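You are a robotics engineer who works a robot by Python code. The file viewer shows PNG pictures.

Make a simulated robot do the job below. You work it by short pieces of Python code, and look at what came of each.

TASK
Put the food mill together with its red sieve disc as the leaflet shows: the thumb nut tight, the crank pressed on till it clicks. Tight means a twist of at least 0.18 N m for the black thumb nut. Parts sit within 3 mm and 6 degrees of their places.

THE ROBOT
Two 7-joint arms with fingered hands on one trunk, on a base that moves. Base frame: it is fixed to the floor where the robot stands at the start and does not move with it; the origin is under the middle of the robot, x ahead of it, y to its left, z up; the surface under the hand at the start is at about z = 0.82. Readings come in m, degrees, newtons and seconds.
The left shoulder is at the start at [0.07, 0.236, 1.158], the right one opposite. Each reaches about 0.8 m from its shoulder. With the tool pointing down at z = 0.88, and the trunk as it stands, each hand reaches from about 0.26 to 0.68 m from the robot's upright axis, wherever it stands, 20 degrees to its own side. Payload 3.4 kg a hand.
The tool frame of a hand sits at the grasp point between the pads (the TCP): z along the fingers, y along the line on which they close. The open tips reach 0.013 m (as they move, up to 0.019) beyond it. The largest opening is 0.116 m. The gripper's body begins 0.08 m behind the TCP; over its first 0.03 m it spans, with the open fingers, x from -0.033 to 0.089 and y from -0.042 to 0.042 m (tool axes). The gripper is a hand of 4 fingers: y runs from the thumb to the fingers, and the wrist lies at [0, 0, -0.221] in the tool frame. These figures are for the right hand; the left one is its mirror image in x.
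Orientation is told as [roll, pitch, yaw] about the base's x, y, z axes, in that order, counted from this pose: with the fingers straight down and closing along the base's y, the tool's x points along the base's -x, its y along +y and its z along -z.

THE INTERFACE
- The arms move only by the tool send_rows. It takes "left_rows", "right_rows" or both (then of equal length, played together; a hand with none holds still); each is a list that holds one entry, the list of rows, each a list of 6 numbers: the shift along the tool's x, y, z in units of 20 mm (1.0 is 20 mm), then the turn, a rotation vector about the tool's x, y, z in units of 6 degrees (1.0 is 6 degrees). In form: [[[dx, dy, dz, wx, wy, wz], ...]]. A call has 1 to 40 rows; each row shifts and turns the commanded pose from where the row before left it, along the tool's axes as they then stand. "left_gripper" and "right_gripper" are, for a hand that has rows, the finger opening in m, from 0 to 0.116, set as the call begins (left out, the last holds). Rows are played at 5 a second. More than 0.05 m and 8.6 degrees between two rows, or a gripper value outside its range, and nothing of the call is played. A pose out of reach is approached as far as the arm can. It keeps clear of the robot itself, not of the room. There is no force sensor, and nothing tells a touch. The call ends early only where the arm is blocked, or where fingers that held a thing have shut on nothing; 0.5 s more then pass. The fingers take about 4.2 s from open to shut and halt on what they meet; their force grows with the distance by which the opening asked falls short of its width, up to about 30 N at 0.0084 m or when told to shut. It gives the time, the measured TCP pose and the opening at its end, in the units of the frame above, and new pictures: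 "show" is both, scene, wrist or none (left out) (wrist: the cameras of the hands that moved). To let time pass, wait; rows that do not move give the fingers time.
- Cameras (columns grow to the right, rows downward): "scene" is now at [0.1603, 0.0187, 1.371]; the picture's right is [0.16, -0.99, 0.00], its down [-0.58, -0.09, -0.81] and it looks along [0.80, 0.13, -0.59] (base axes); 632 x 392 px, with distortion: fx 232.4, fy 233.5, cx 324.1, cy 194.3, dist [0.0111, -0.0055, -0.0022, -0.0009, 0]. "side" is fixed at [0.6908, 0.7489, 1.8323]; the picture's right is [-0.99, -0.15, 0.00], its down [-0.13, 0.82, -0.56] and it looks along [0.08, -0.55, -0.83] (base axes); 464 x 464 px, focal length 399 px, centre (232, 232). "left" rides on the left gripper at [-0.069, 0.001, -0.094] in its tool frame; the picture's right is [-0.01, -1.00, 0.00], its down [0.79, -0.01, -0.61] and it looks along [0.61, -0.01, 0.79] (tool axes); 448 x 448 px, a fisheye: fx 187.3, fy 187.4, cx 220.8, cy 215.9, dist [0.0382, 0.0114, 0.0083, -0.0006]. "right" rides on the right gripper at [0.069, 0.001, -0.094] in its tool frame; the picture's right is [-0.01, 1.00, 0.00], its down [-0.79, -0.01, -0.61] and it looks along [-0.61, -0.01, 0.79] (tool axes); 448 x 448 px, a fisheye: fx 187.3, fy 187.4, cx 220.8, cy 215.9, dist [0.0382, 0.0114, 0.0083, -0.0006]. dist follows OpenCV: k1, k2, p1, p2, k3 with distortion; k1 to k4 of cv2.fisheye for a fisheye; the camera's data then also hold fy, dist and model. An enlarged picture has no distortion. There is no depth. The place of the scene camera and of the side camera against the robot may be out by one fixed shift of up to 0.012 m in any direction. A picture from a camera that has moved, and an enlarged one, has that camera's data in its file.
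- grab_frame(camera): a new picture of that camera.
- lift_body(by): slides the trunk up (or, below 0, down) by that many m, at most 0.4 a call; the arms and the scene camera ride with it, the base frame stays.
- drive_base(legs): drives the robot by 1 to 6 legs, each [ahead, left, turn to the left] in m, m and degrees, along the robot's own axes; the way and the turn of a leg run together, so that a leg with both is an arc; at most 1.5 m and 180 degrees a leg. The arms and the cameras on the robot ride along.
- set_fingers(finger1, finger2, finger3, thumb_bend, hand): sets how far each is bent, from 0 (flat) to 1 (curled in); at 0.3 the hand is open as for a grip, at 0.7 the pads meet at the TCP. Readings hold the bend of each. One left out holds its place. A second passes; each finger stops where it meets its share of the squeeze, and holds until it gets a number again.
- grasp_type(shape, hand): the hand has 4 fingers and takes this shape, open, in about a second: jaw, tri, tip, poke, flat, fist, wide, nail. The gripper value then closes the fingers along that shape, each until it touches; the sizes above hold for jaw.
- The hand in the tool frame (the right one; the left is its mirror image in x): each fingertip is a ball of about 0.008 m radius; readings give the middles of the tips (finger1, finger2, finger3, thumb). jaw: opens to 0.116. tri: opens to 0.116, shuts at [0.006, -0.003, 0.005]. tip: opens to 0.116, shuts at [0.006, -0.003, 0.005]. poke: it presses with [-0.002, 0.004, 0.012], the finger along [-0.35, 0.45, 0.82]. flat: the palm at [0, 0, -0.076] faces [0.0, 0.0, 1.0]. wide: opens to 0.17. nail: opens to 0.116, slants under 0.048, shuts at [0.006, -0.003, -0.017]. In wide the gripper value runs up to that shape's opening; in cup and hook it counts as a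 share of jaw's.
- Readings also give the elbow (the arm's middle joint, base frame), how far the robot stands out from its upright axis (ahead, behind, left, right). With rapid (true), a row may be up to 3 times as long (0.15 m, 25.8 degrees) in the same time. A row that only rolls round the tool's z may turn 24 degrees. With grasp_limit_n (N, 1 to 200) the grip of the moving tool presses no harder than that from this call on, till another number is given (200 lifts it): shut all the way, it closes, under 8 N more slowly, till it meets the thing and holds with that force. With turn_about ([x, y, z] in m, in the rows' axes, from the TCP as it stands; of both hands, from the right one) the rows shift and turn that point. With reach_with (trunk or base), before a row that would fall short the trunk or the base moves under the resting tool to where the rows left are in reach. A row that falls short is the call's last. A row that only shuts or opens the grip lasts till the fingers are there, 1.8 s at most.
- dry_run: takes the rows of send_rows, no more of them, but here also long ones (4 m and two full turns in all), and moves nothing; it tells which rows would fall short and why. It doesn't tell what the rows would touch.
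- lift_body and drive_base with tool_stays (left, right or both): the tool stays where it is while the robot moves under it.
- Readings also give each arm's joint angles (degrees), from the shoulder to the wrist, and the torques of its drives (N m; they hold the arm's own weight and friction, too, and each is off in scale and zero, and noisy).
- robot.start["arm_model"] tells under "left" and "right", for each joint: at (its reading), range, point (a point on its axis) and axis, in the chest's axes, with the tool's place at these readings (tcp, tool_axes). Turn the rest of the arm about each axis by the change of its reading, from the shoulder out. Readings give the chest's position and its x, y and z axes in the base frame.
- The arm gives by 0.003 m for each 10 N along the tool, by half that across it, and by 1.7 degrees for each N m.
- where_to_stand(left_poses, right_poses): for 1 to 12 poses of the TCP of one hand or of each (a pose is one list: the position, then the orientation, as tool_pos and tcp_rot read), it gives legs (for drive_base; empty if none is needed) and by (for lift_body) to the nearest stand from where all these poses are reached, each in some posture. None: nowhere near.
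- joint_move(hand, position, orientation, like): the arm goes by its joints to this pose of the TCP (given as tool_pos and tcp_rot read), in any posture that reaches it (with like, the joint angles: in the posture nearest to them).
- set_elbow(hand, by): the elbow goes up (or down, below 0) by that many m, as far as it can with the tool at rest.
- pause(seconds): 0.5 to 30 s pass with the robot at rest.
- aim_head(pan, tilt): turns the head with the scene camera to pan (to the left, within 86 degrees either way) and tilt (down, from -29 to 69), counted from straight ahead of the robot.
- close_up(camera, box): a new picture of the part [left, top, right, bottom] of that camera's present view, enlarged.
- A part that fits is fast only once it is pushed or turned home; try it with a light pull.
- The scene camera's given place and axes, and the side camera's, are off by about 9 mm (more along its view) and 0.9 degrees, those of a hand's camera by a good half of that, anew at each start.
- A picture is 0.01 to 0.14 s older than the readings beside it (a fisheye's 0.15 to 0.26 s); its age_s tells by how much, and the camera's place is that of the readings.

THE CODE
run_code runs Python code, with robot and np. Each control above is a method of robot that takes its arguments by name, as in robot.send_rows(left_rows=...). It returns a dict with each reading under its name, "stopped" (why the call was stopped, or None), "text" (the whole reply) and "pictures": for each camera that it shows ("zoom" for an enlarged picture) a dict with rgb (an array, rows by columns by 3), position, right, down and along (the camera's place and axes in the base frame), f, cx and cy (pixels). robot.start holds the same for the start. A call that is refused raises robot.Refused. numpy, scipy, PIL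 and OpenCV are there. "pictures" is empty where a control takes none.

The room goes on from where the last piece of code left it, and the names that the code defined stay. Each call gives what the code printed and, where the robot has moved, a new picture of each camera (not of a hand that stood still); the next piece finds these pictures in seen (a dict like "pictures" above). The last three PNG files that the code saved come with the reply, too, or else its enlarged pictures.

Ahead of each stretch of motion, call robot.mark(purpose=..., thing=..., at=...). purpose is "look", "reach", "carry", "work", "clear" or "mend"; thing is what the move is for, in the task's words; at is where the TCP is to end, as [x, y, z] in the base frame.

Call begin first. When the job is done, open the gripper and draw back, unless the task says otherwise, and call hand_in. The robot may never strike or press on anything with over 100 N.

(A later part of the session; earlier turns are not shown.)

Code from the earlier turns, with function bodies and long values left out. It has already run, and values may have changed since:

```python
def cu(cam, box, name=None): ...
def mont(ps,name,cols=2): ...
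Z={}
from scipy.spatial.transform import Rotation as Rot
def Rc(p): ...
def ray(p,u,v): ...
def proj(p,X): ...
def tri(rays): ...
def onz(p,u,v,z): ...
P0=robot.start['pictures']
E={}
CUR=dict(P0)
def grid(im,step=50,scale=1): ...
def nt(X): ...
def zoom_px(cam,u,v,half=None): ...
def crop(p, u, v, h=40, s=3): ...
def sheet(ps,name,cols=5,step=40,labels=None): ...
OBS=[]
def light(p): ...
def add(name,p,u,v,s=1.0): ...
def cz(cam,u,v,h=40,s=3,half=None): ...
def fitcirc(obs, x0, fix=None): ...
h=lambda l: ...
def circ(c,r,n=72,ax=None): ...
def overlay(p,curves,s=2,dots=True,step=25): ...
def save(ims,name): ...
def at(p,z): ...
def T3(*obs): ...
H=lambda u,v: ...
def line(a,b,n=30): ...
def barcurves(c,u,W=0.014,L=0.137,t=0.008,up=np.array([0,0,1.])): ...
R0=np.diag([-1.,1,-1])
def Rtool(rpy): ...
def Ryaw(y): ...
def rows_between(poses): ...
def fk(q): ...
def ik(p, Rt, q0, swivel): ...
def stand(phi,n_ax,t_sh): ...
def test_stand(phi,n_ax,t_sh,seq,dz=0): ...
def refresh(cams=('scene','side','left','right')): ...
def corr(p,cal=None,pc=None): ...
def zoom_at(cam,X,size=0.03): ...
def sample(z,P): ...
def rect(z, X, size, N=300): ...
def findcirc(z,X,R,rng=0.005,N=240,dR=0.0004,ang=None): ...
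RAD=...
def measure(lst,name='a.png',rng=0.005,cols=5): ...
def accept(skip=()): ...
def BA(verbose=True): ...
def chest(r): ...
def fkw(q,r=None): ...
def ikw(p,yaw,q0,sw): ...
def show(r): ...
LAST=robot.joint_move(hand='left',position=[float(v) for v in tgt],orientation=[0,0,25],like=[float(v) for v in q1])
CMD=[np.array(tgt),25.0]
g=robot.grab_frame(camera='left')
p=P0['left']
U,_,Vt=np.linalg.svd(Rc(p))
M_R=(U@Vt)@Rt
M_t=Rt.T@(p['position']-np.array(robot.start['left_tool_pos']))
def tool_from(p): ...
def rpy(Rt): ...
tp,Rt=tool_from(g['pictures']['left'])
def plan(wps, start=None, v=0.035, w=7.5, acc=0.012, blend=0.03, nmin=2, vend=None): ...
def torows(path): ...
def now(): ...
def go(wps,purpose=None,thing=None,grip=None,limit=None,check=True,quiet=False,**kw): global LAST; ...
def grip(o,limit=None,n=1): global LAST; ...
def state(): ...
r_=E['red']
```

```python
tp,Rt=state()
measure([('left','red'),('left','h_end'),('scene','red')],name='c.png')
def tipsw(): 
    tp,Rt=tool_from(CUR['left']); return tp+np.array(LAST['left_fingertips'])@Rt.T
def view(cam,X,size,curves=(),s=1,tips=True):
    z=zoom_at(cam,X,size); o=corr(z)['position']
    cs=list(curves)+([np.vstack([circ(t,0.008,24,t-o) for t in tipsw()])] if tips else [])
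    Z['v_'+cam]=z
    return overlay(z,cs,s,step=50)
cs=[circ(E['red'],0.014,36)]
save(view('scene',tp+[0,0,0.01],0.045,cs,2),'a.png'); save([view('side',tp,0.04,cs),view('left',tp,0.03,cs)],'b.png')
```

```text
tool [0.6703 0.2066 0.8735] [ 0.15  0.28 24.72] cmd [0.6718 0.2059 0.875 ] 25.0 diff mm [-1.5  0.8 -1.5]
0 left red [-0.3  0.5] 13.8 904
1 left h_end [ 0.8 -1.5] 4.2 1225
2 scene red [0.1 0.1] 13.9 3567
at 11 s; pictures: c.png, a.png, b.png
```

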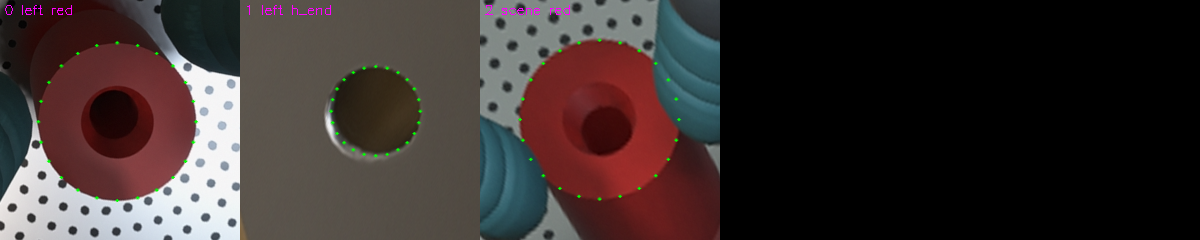

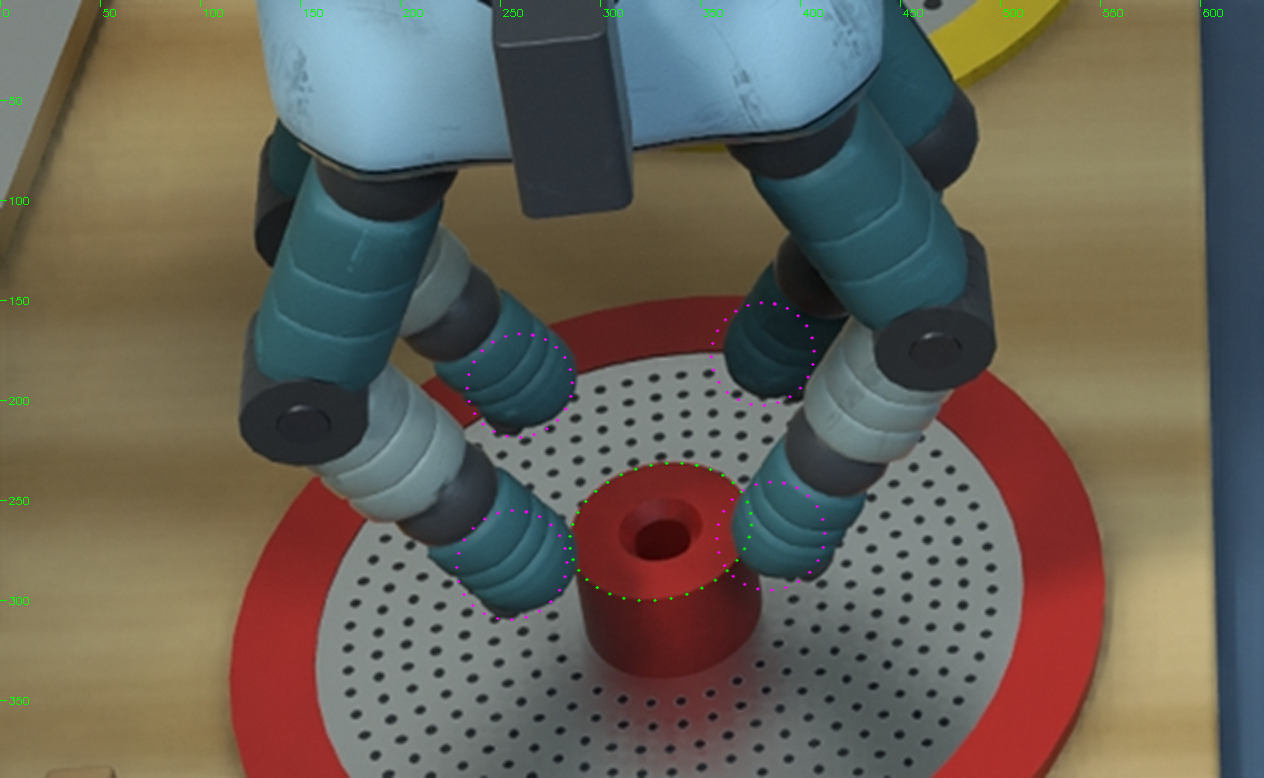

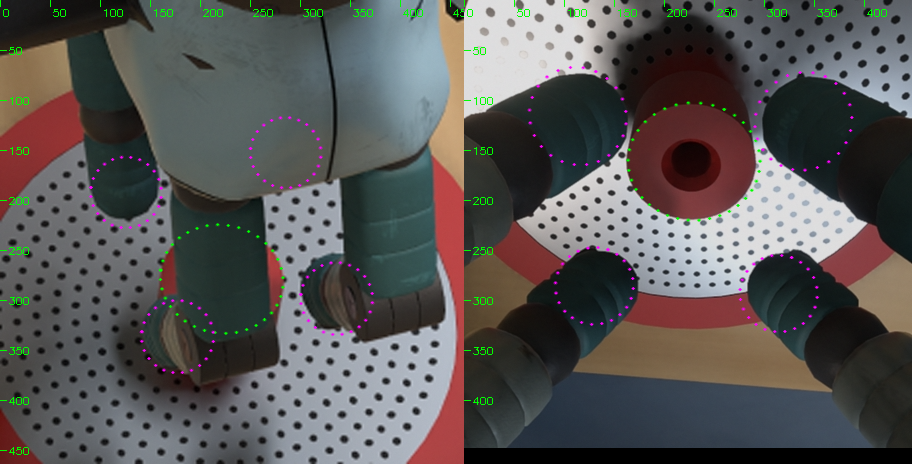

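```python
accept()
M_t=np.array([-0.069,0.001,-0.094])
for pid in (2,):
    p=[o[1] for o in OBS if o[1]['cam']=='left' and o[1].get('pid')==pid][0]; a,b=tool_from(p); print(a,rpy(b))
go([[CMD[0][0],CMD[0][1]+0.0007,0.848,25]],'reach','red sieve disc',quiet=True,acc=0.006)
grip(0.0,limit=20)
tp,Rt=state()
save(view('scene',tp+[0,0,0.005],0.04,cs,2),'a.png'); save([view('side',tp,0.04,cs),view('left',tp,0.03,cs)],'b.png')
```

```text
[0.7243 0.0511 1.2548] [  0.0016   0.1781 -37.2497]
t 13.7 stopped None 
 pos [0.6715, 0.2078, 0.8476] rot [0.2, 0.2, 24.7] open 0.0 
 tips [[-0.0189, 0.0049, 0.0037], [0.0193, 0.0015, 0.0023], [0.0187, -0.0044, 0.0045], [-0.0204, -0.002, 0.0033]] 
 q [70.6, 110.8, -91.8, 118.8, -93.6, 69.4, -19.5] 
 tau [2.01, 4.49, 4.94, -0.42, -0.02, -0.13, -0.01]
tool [0.6721 0.2064 0.8451] [ 0.21  0.32 24.63] cmd [0.6718 0.2066 0.848 ] 25.0 diff mm [ 0.3 -0.1 -2.9]
at 14 s; pictures: scene, left, side, a.png, b.png
```

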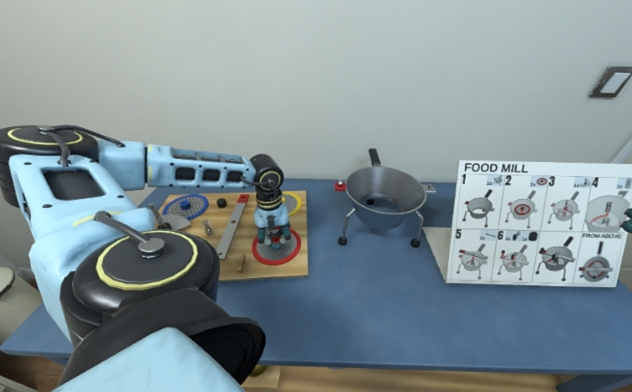

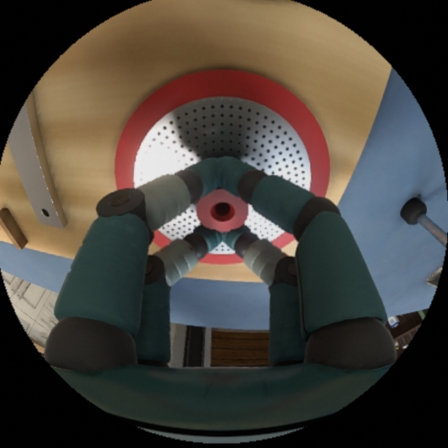

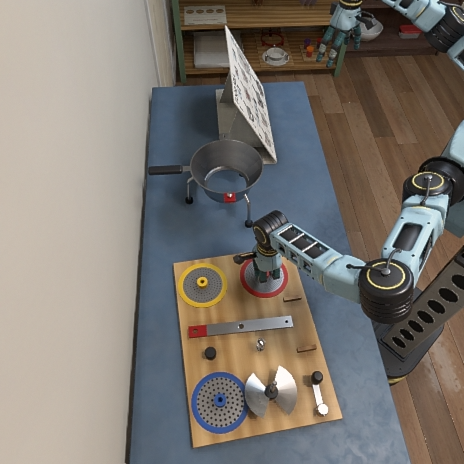

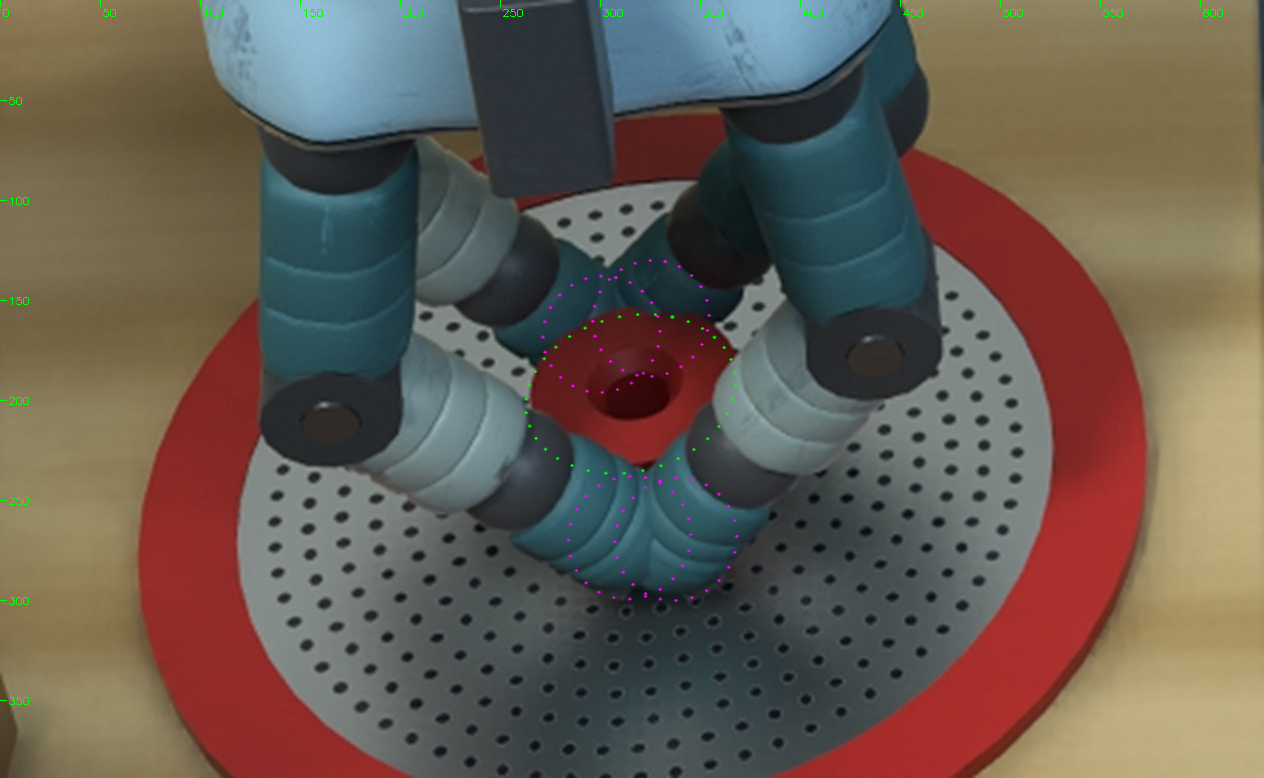

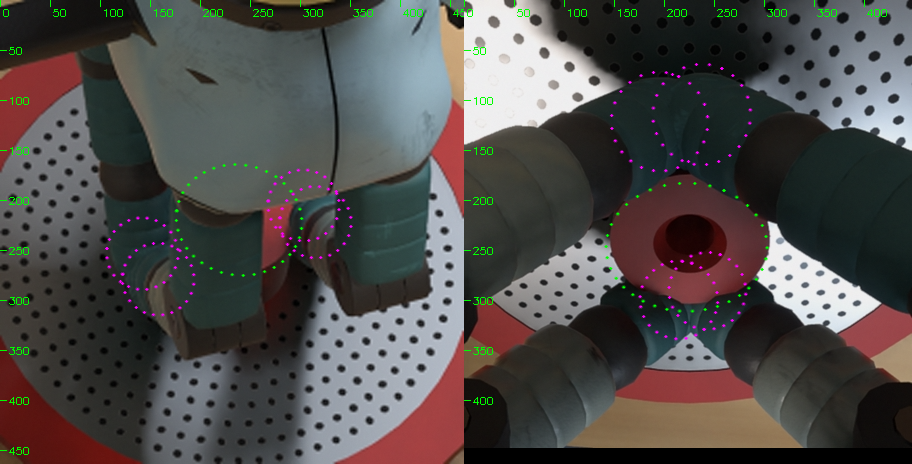

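```python
go([[CMD[0][0],CMD[0][1],0.875,25]],'carry','red sieve disc',acc=0.005)
tp,Rt=state()
def locate(R,X,cams=('scene','left'),rng=0.005,name=None,ang=None):
    rays=[];ims=[]
    for cam in cams:
        z=zoom_at(cam,X,R+rng+0.003); Y,r,im=findcirc(z,X,R,rng,dR=max(0.0004,R*0.02),N=240 if R<0.03 else 480,ang=ang); o=corr(z)['position']; rays.append((o,(Y-o)/np.linalg.norm(Y-o))); ims.append(im); print('  ',cam,Y,round(r*1000,1))
    if name: save(ims,name)
    return tri(rays) if len(rays)>1 else (Y,0)
X,e=locate(0.014,CMD[0]+[0,0,0.004],name='c.png'); print(X,e,X-CMD[0])
save(view('scene',tp+[0,0,-0.01],0.07,[circ(X,0.014,36),circ(X-[0,0,0.018],0.0685)],2,tips=False),'a.png')
```

```text
rows 5
t 15.2 stopped None 
 pos [0.6723, 0.2065, 0.8746] rot [0.2, 0.2, 24.7] open 0.0 
 tips [[-0.0189, 0.0049, 0.0037], [0.019, 0.0001, 0.0017], [0.0183, -0.0055, 0.005], [-0.0206, -0.0022, 0.0021]] 
 q [71.6, 112.7, -87.7, 120.3, -91.3, 74.0, -20.1] 
 tau [1.87, 3.4, 5.08, -0.69, 0.03, -0.15, 0.01]
 cmd [0.6718 0.2066 0.875 ] 25.0
tool [0.6722 0.207  0.874 ] [ 0.13  0.28 24.59] cmd [0.6718 0.2066 0.875 ] 25.0 diff mm [ 0.4  0.4 -1. ]
   scene [0.6721 0.2054 0.879 ] 13.9
   left [0.6727 0.2065 0.879 ] 13.8
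[0.6725 0.206  0.8784] [0.0004, 0.0004] [ 0.0007 -0.0006  0.0034]
at 15 s; pictures: scene, left, side, c.png, a.png
```

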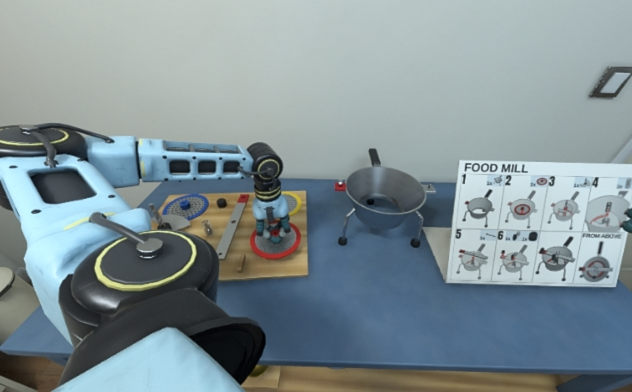

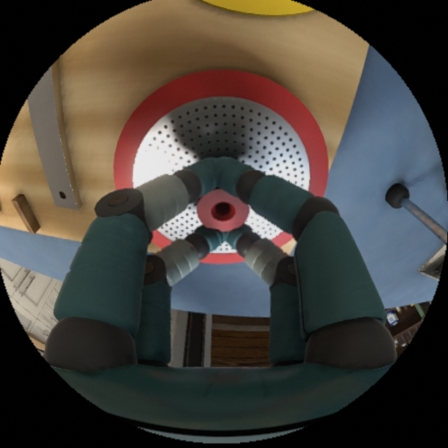

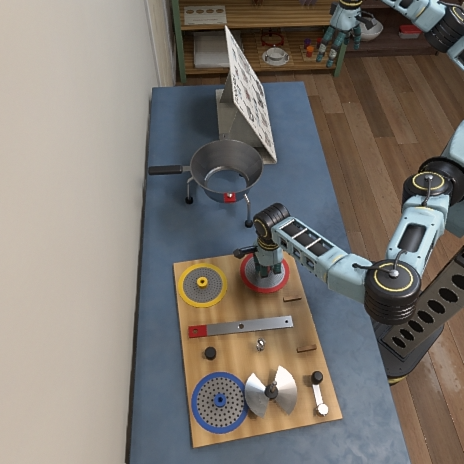

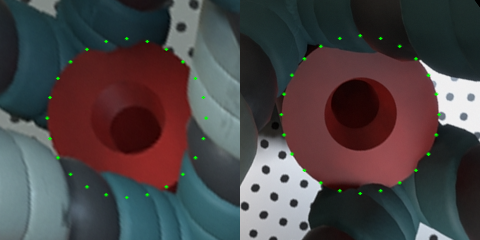

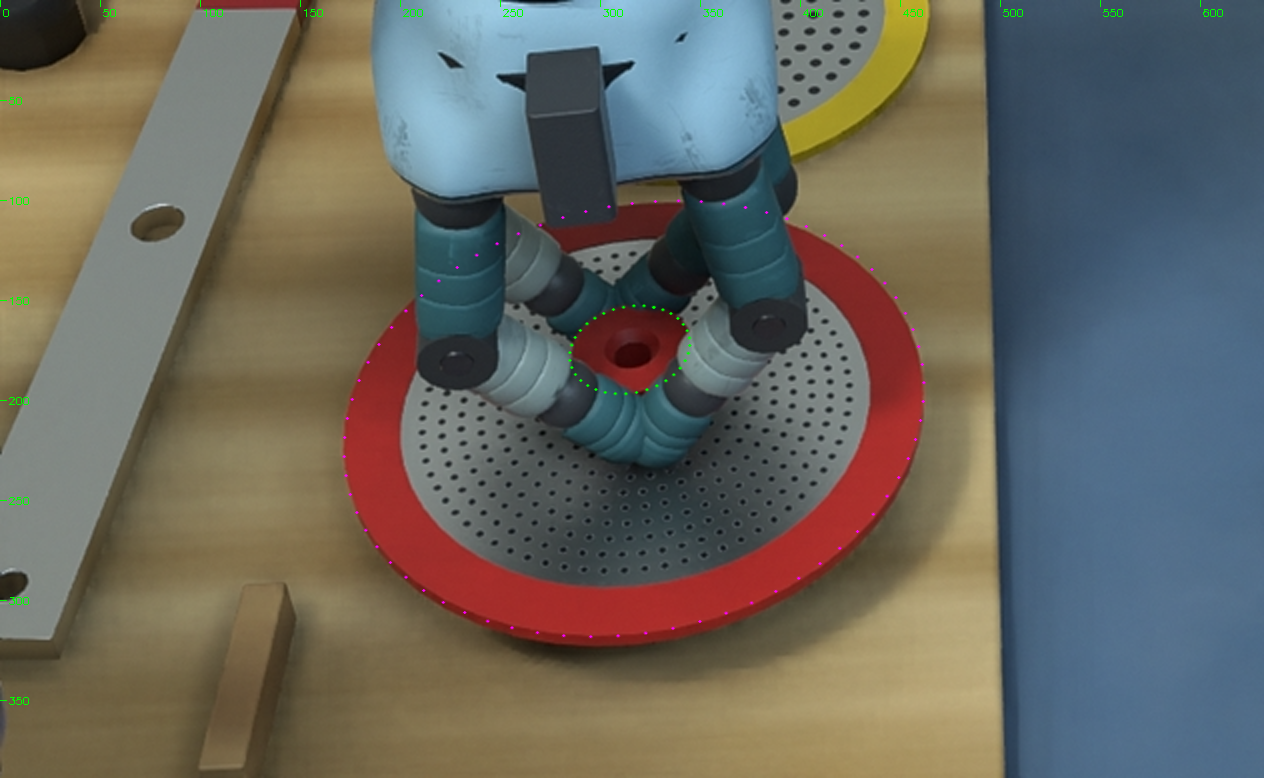

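```python
rim,_=fitcirc([(Z['b_side'],h([(124,450),(809,450),(650,237),(600,683),(300,671)])),(Z['b_scene'],h([(245,210),(1042,295),(720,456)])),(Z['R_bowl'],h([(160,490),(440,302),(716,470)]))],[.83,-.06,.98,.1])
cone,_=fitcirc([(Z['b_side'],h([(250,610),(466,446),(686,615)])),(Z['b_scene'],h([(575,337)])),(Z['R_bowl'],h([(271,355),(596,350),(432,477)]))],[.83,-.06,.9,.06])
print(rim,cone,(E['stud']+E['pin'])/2)
BC=np.array([cone[0],cone[1],rim[2]])
tx,ty=BC[0]-0.0005,BC[1]+0.0005
go([[CMD[0][0]+0.005,CMD[0][1]-0.01,1.045,25],[tx,ty,1.045,25],[tx,ty,0.935,25]],'carry','red sieve disc',v=0.028,acc=0.007,blend=[0.05,0.025])
tp,Rt=state()
X,e=locate(0.014,CMD[0]+[0,0,0.003],name='c.png'); print(X,e,X-CMD[0])
cs=[circ(X,0.014,36),circ(X-[0,0,0.018],0.0685),circ(rim[:3],rim[3]),circ(cone[:3],cone[3])]
save(view('scene',at(BC,0.95),0.09,cs,2,tips=False),'a.png'); save(view('side',at(BC,0.95),0.09,cs,2,tips=False),'b.png')
```

```text
[ 0.822  -0.0594  0.9779  0.1038] [ 0.8219 -0.0595  0.9015  0.0696] [ 0.8221 -0.0595  0.9941]
rows 24
t 20.5 stopped None 
 pos [0.8217, -0.0588, 0.9355] rot [0.1, 0.0, 24.7] open 0.0 
 tips [[-0.0193, 0.0075, 0.0048], [0.0199, -0.0016, 0.0012], [0.0193, -0.0077, 0.0059], [-0.02, -0.0007, 0.002]] 
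 q [79.8, 49.5, -72.7, 67.8, -99.8, 96.2, -11.3] 
 tau [10.32, 1.75, 4.95, 0.75, 0.0, -0.22, 0.01]
 cmd [ 0.8214 -0.059   0.935 ] 25.0
tool [ 0.8225 -0.0579  0.9348] [ 0.05  0.19 24.75] cmd [ 0.8214 -0.059   0.935 ] 25.0 diff mm [ 1.1  1.1 -0.2]
   scene [ 0.822  -0.0604  0.938 ] 13.6
   left [ 0.823  -0.0587  0.938 ] 13.8
[ 0.8226 -0.0597  0.9373] [0.0007, 0.0007] [ 0.0011 -0.0008  0.0023]
at 20 s; pictures: scene, left, side, c.png, a.png, b.png
```

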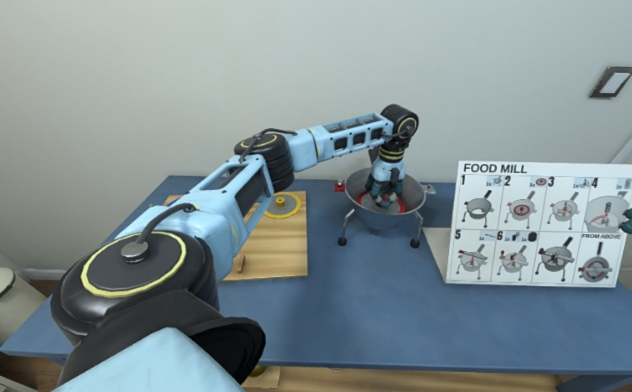

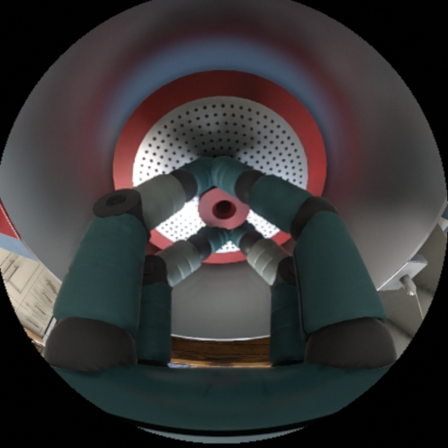

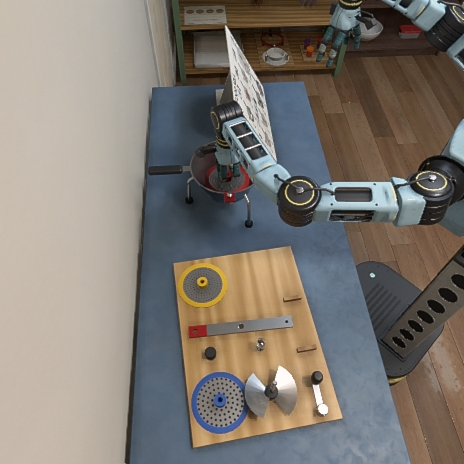

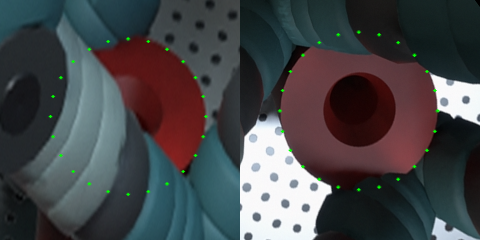

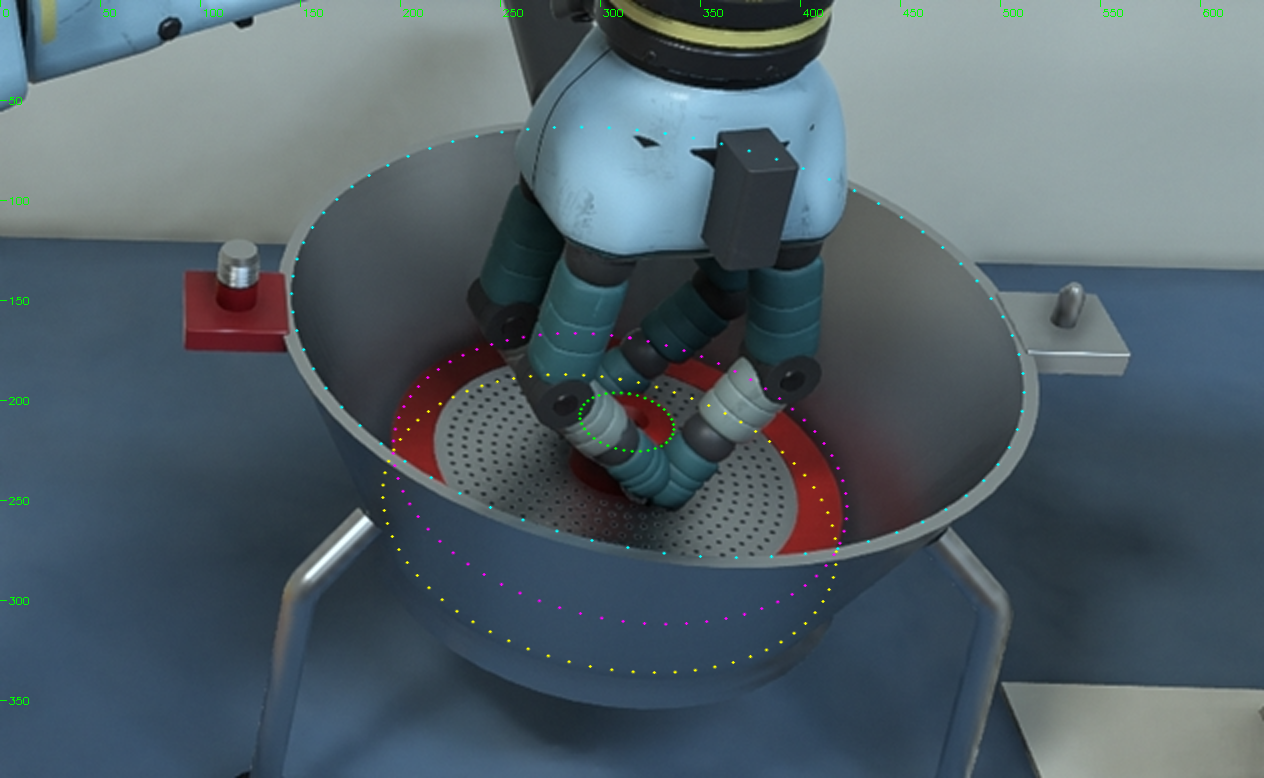

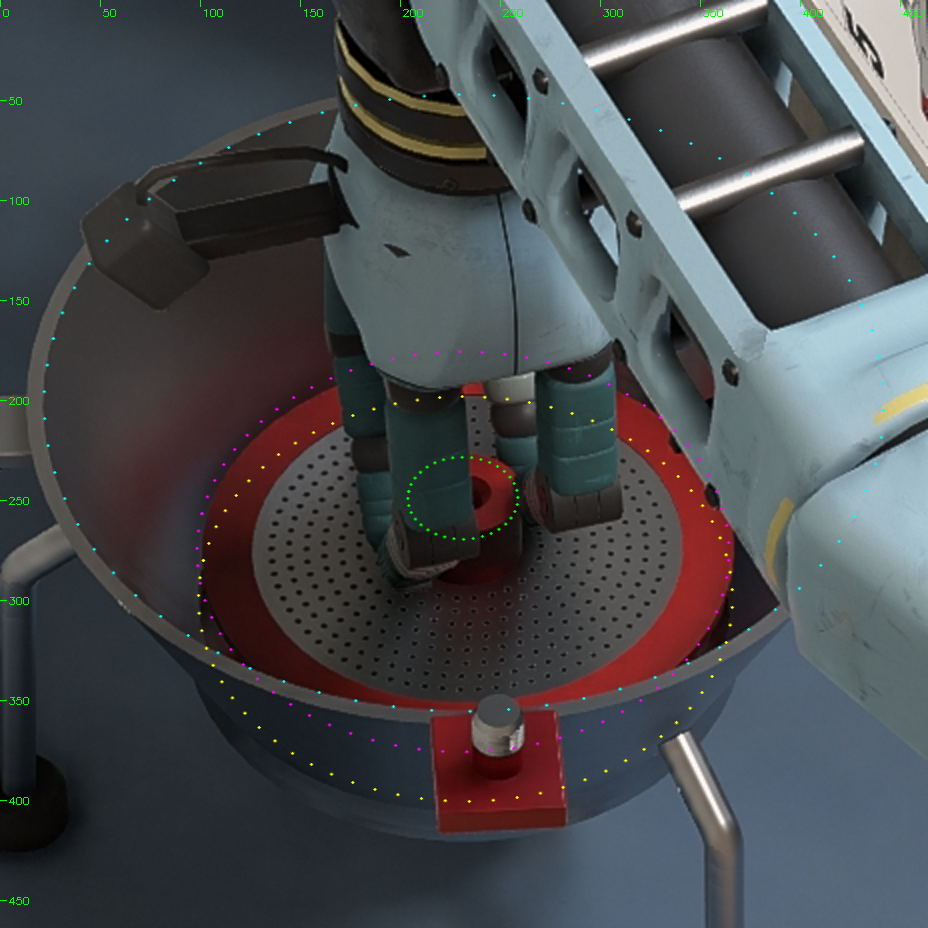

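```python
go([[CMD[0][0]-0.0002,CMD[0][1]+0.0003,0.9135,25]],'carry','red sieve disc',v=0.008,acc=0.003)
tp,Rt=state()
X,e=locate(0.0555,CMD[0]+[0,0,0.003-0.018],cams=('scene','left','side'),name='c.png'); print(X,e,X-CMD[0])
cs=[circ(X+[0,0,0.018],0.014,36),circ(X,0.0685),circ(rim[:3],rim[3]),circ(cone[:3],cone[3])]
save(view('scene',at(BC,0.93),0.07,cs,2,tips=False),'a.png'); save(view('left',at(BC,0.9)+np.array([0.05,0.023,0]),0.04,cs,2,tips=False),'b.png')
```

```text
rows 6
t 22.1 stopped None 
 pos [0.8205, -0.0584, 0.9146] rot [-0.1, 0.2, 24.8] open 0.0 
 tips [[-0.0184, 0.0076, 0.0062], [0.0199, -0.0016, 0.0012], [0.0193, -0.0077, 0.0059], [-0.02, -0.0007, 0.002]] 
 q [77.4, 49.5, -73.1, 67.5, -100.2, 93.4, -11.5] 
 tau [9.37, 1.65, 4.42, 0.36, 0.05, -0.12, -0.04]
 cmd [ 0.8212 -0.0587  0.9135] 25.0
tool [ 0.8221 -0.0585  0.911 ] [-0.11  0.32 24.8 ] cmd [ 0.8212 -0.0587  0.9135] 25.0 diff mm [ 0.9  0.1 -2.5]
   scene [ 0.82   -0.059   0.8985] 55.5
   left [ 0.8231 -0.0583  0.8985] 54.4
   side [ 0.8213 -0.0585  0.8985] 55.2
[ 0.8218 -0.0592  0.897 ] [0.0, 0.0006, 0.0006] [ 0.0006 -0.0005 -0.0165]
at 22 s; pictures: scene, left, side, c.png, a.png, b.png
```

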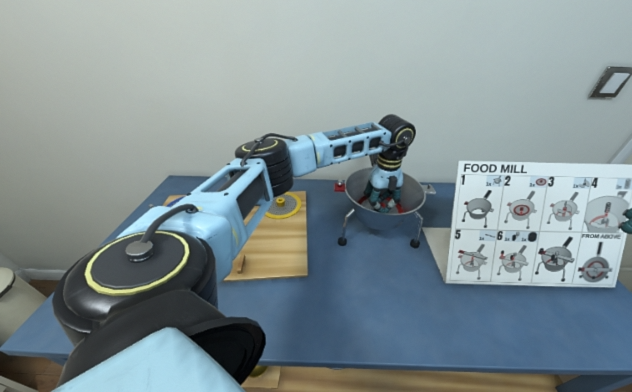

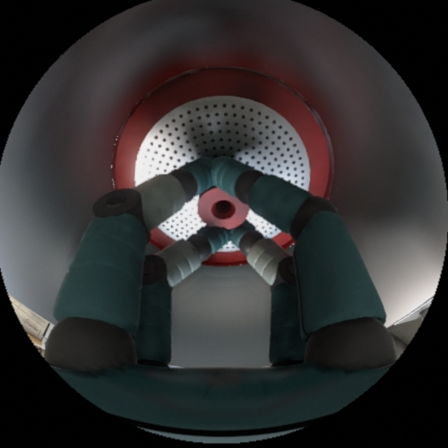

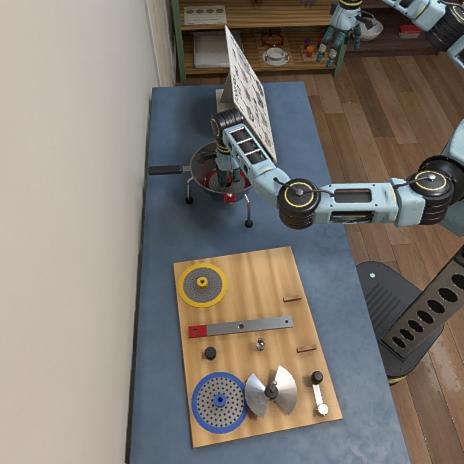

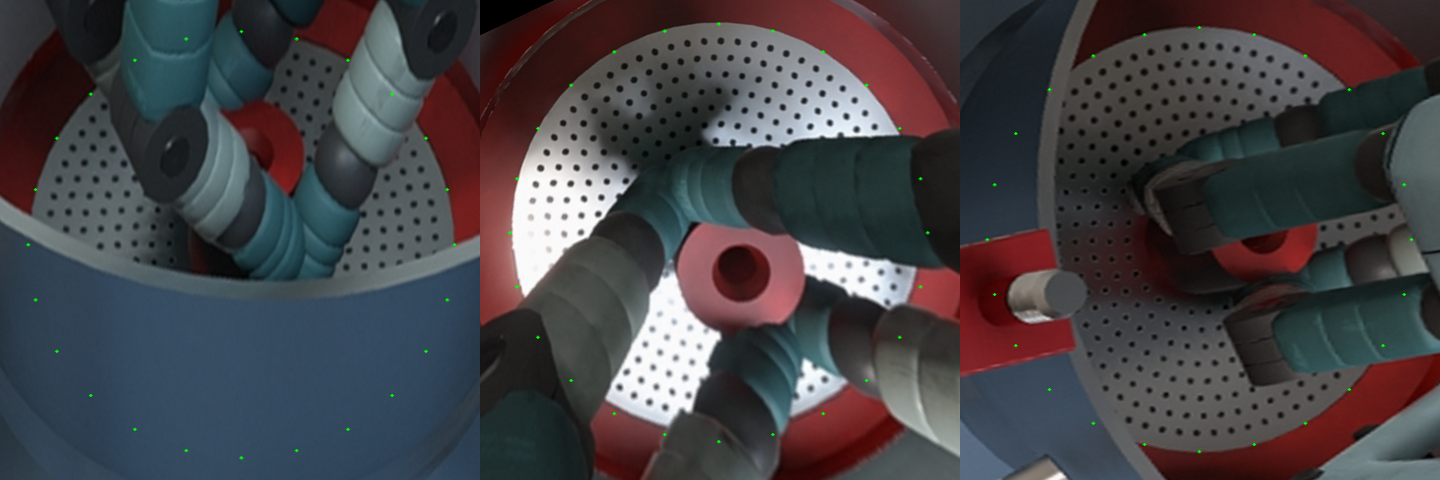

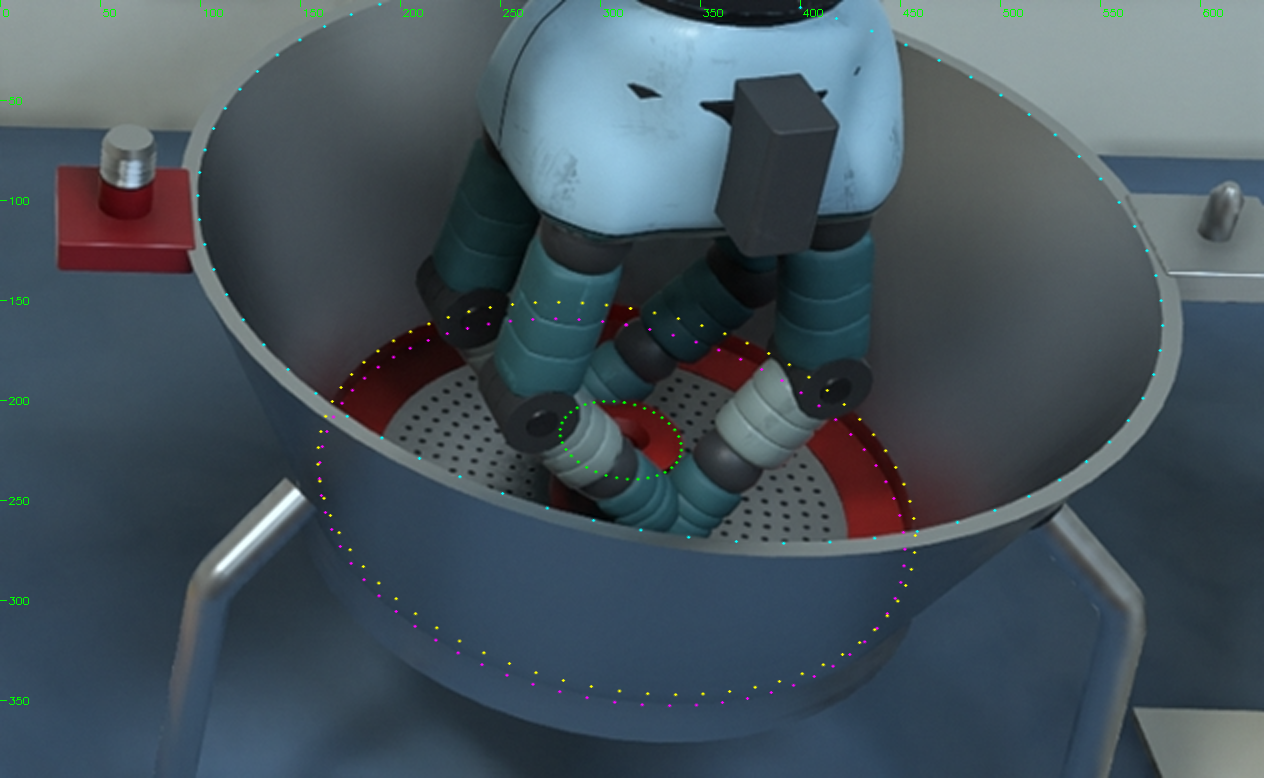

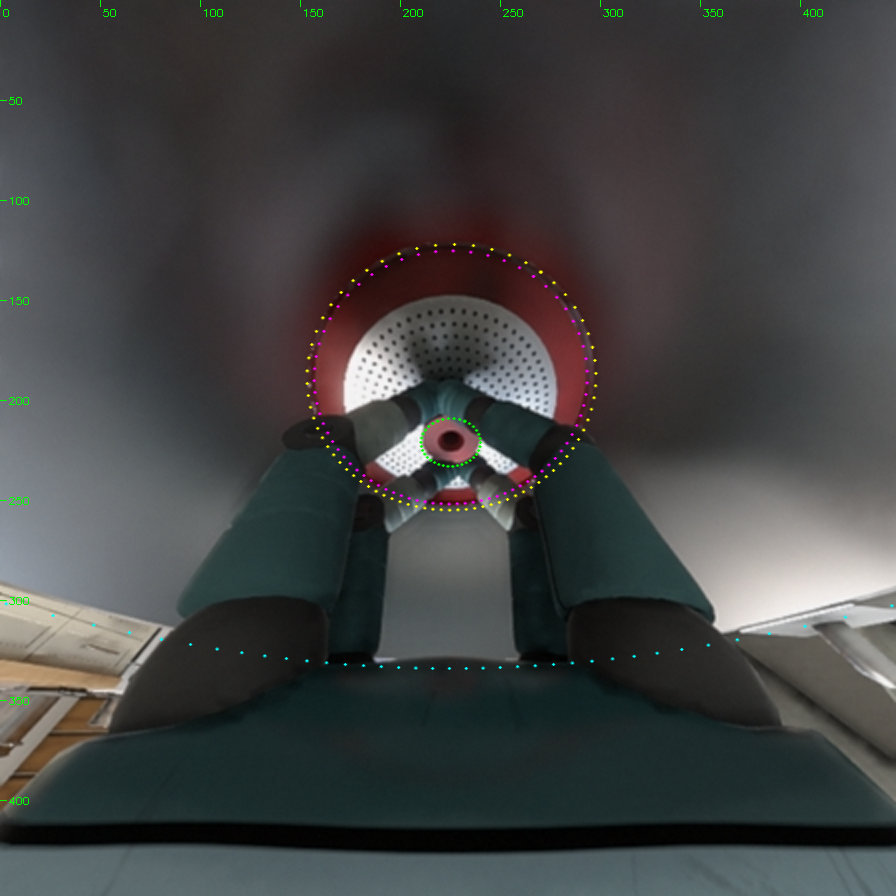

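```python
def pinch_tcp(P,yaw): 
    a=np.radians(yaw); return np.array([P[0]-0.0192*np.cos(a),P[1]-0.0192*np.sin(a)])
robot.mark(purpose='clear',thing='red sieve disc',at=[float(v) for v in CMD[0]])
grip(0.03,limit=200)
g=pinch_tcp(E['shaft'],140)
go([[CMD[0][0],CMD[0][1],1.045,25],[g[0],g[1],1.02,140],[g[0],g[1],0.94,140]],'reach','blade',v=0.04,acc=0.01,blend=[0.04,0.04],vend=0.005)
tp,Rt=state()
```

```text
t 23.3 stopped None 
 pos [0.8206, -0.0584, 0.9141] rot [0.1, 0.1, 24.8] open 0.0303 
 tips [[-0.0182, 0.0225, 0.0046], [0.0189, 0.0233, 0.0049], [0.019, -0.0239, 0.005], [-0.0187, -0.0242, 0.0051]] 
 q [77.4, 49.4, -73.2, 67.5, -100.3, 93.4, -11.5] 
 tau [10.41, 1.12, 4.75, 0.47, 0.02, -0.16, 0.03]
rows 26
t 29.0 stopped None 
 pos [0.6369, 0.5094, 0.9414] rot [0.1, -0.3, 140.0] open 0.0298 
 tips [[-0.0182, 0.0225, 0.0046], [0.0189, 0.0233, 0.0049], [0.019, -0.0239, 0.005], [-0.0196, -0.023, 0.0049]] 
 q [86.1, 132.9, -88.9, 82.9, -87.3, 88.7, 37.1] 
 tau [-2.87, 0.05, 5.02, -0.45, -0.05, -0.18, 0.04]
 cmd [0.6376 0.5092 0.94  ] 140.0
tool [0.6367 0.5094 0.9389] [  0.2   -0.29 139.9 ] cmd [0.6376 0.5092 0.94  ] 140.0 diff mm [-0.9  0.2 -1.1]
at 29 s; pictures: scene, left, side
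```

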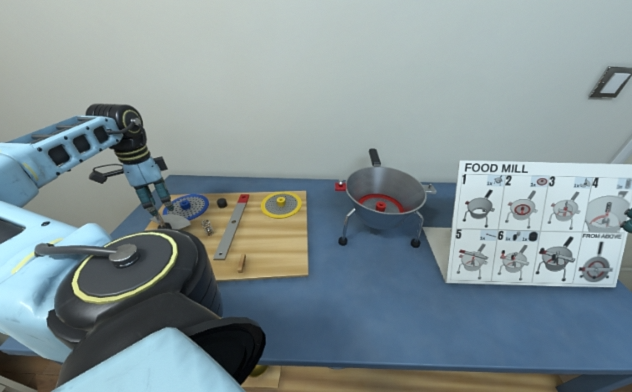

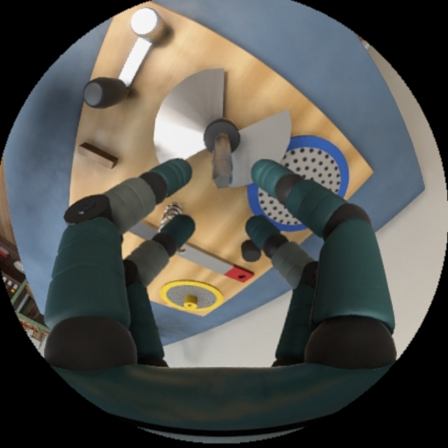

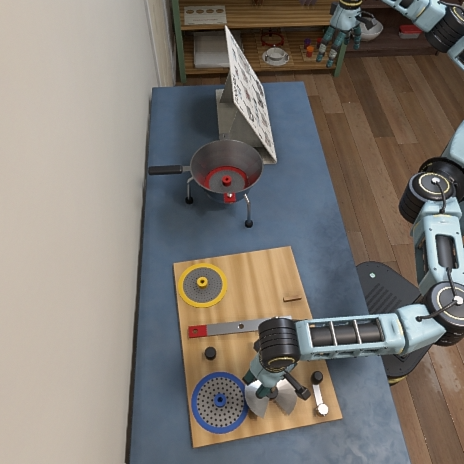

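```python
E['dh']=np.array([0.8218,-0.0592,0.915]); RAD['dh']=0.014
measure([('left',k) for k in ['shaft','hub','nut','h_red','yel']]+[('scene','blue'),('scene','h_mid'),('scene','dh'),('side','dh')],name='c.png',rng=0.003)
s=E['shaft']; cs=[circ(s,0.0035,18),circ(at(s,0.931),0.006,18),circ(at(s,0.866),0.006,18)]
save(view('scene',at(s,0.925),0.035,cs,2),'a.png'); save(view('left',at(s,0.935),0.022,cs,2),'b.png')
```

```text
0 left shaft [-1.   0.2] 3.4 1492
1 left hub [ 1.2 -0.1] 11.1 250
2 left nut [-3.1  0.8] 12.6 1671
3 left h_red [-3.3  1.1] 6.6 1671
4 left yel [-3.4  3.5] 14.1 1671
5 scene blue [0.2 0.1] 14.0 3567
6 scene h_mid [ 0.1 -0. ] 6.9 3567
7 scene dh [ 2.  -1.3] 14.0 3567
8 side dh [ 0.7 -1.8] 14.0 6387
at 29 s; pictures: c.png, a.png, b.png
```

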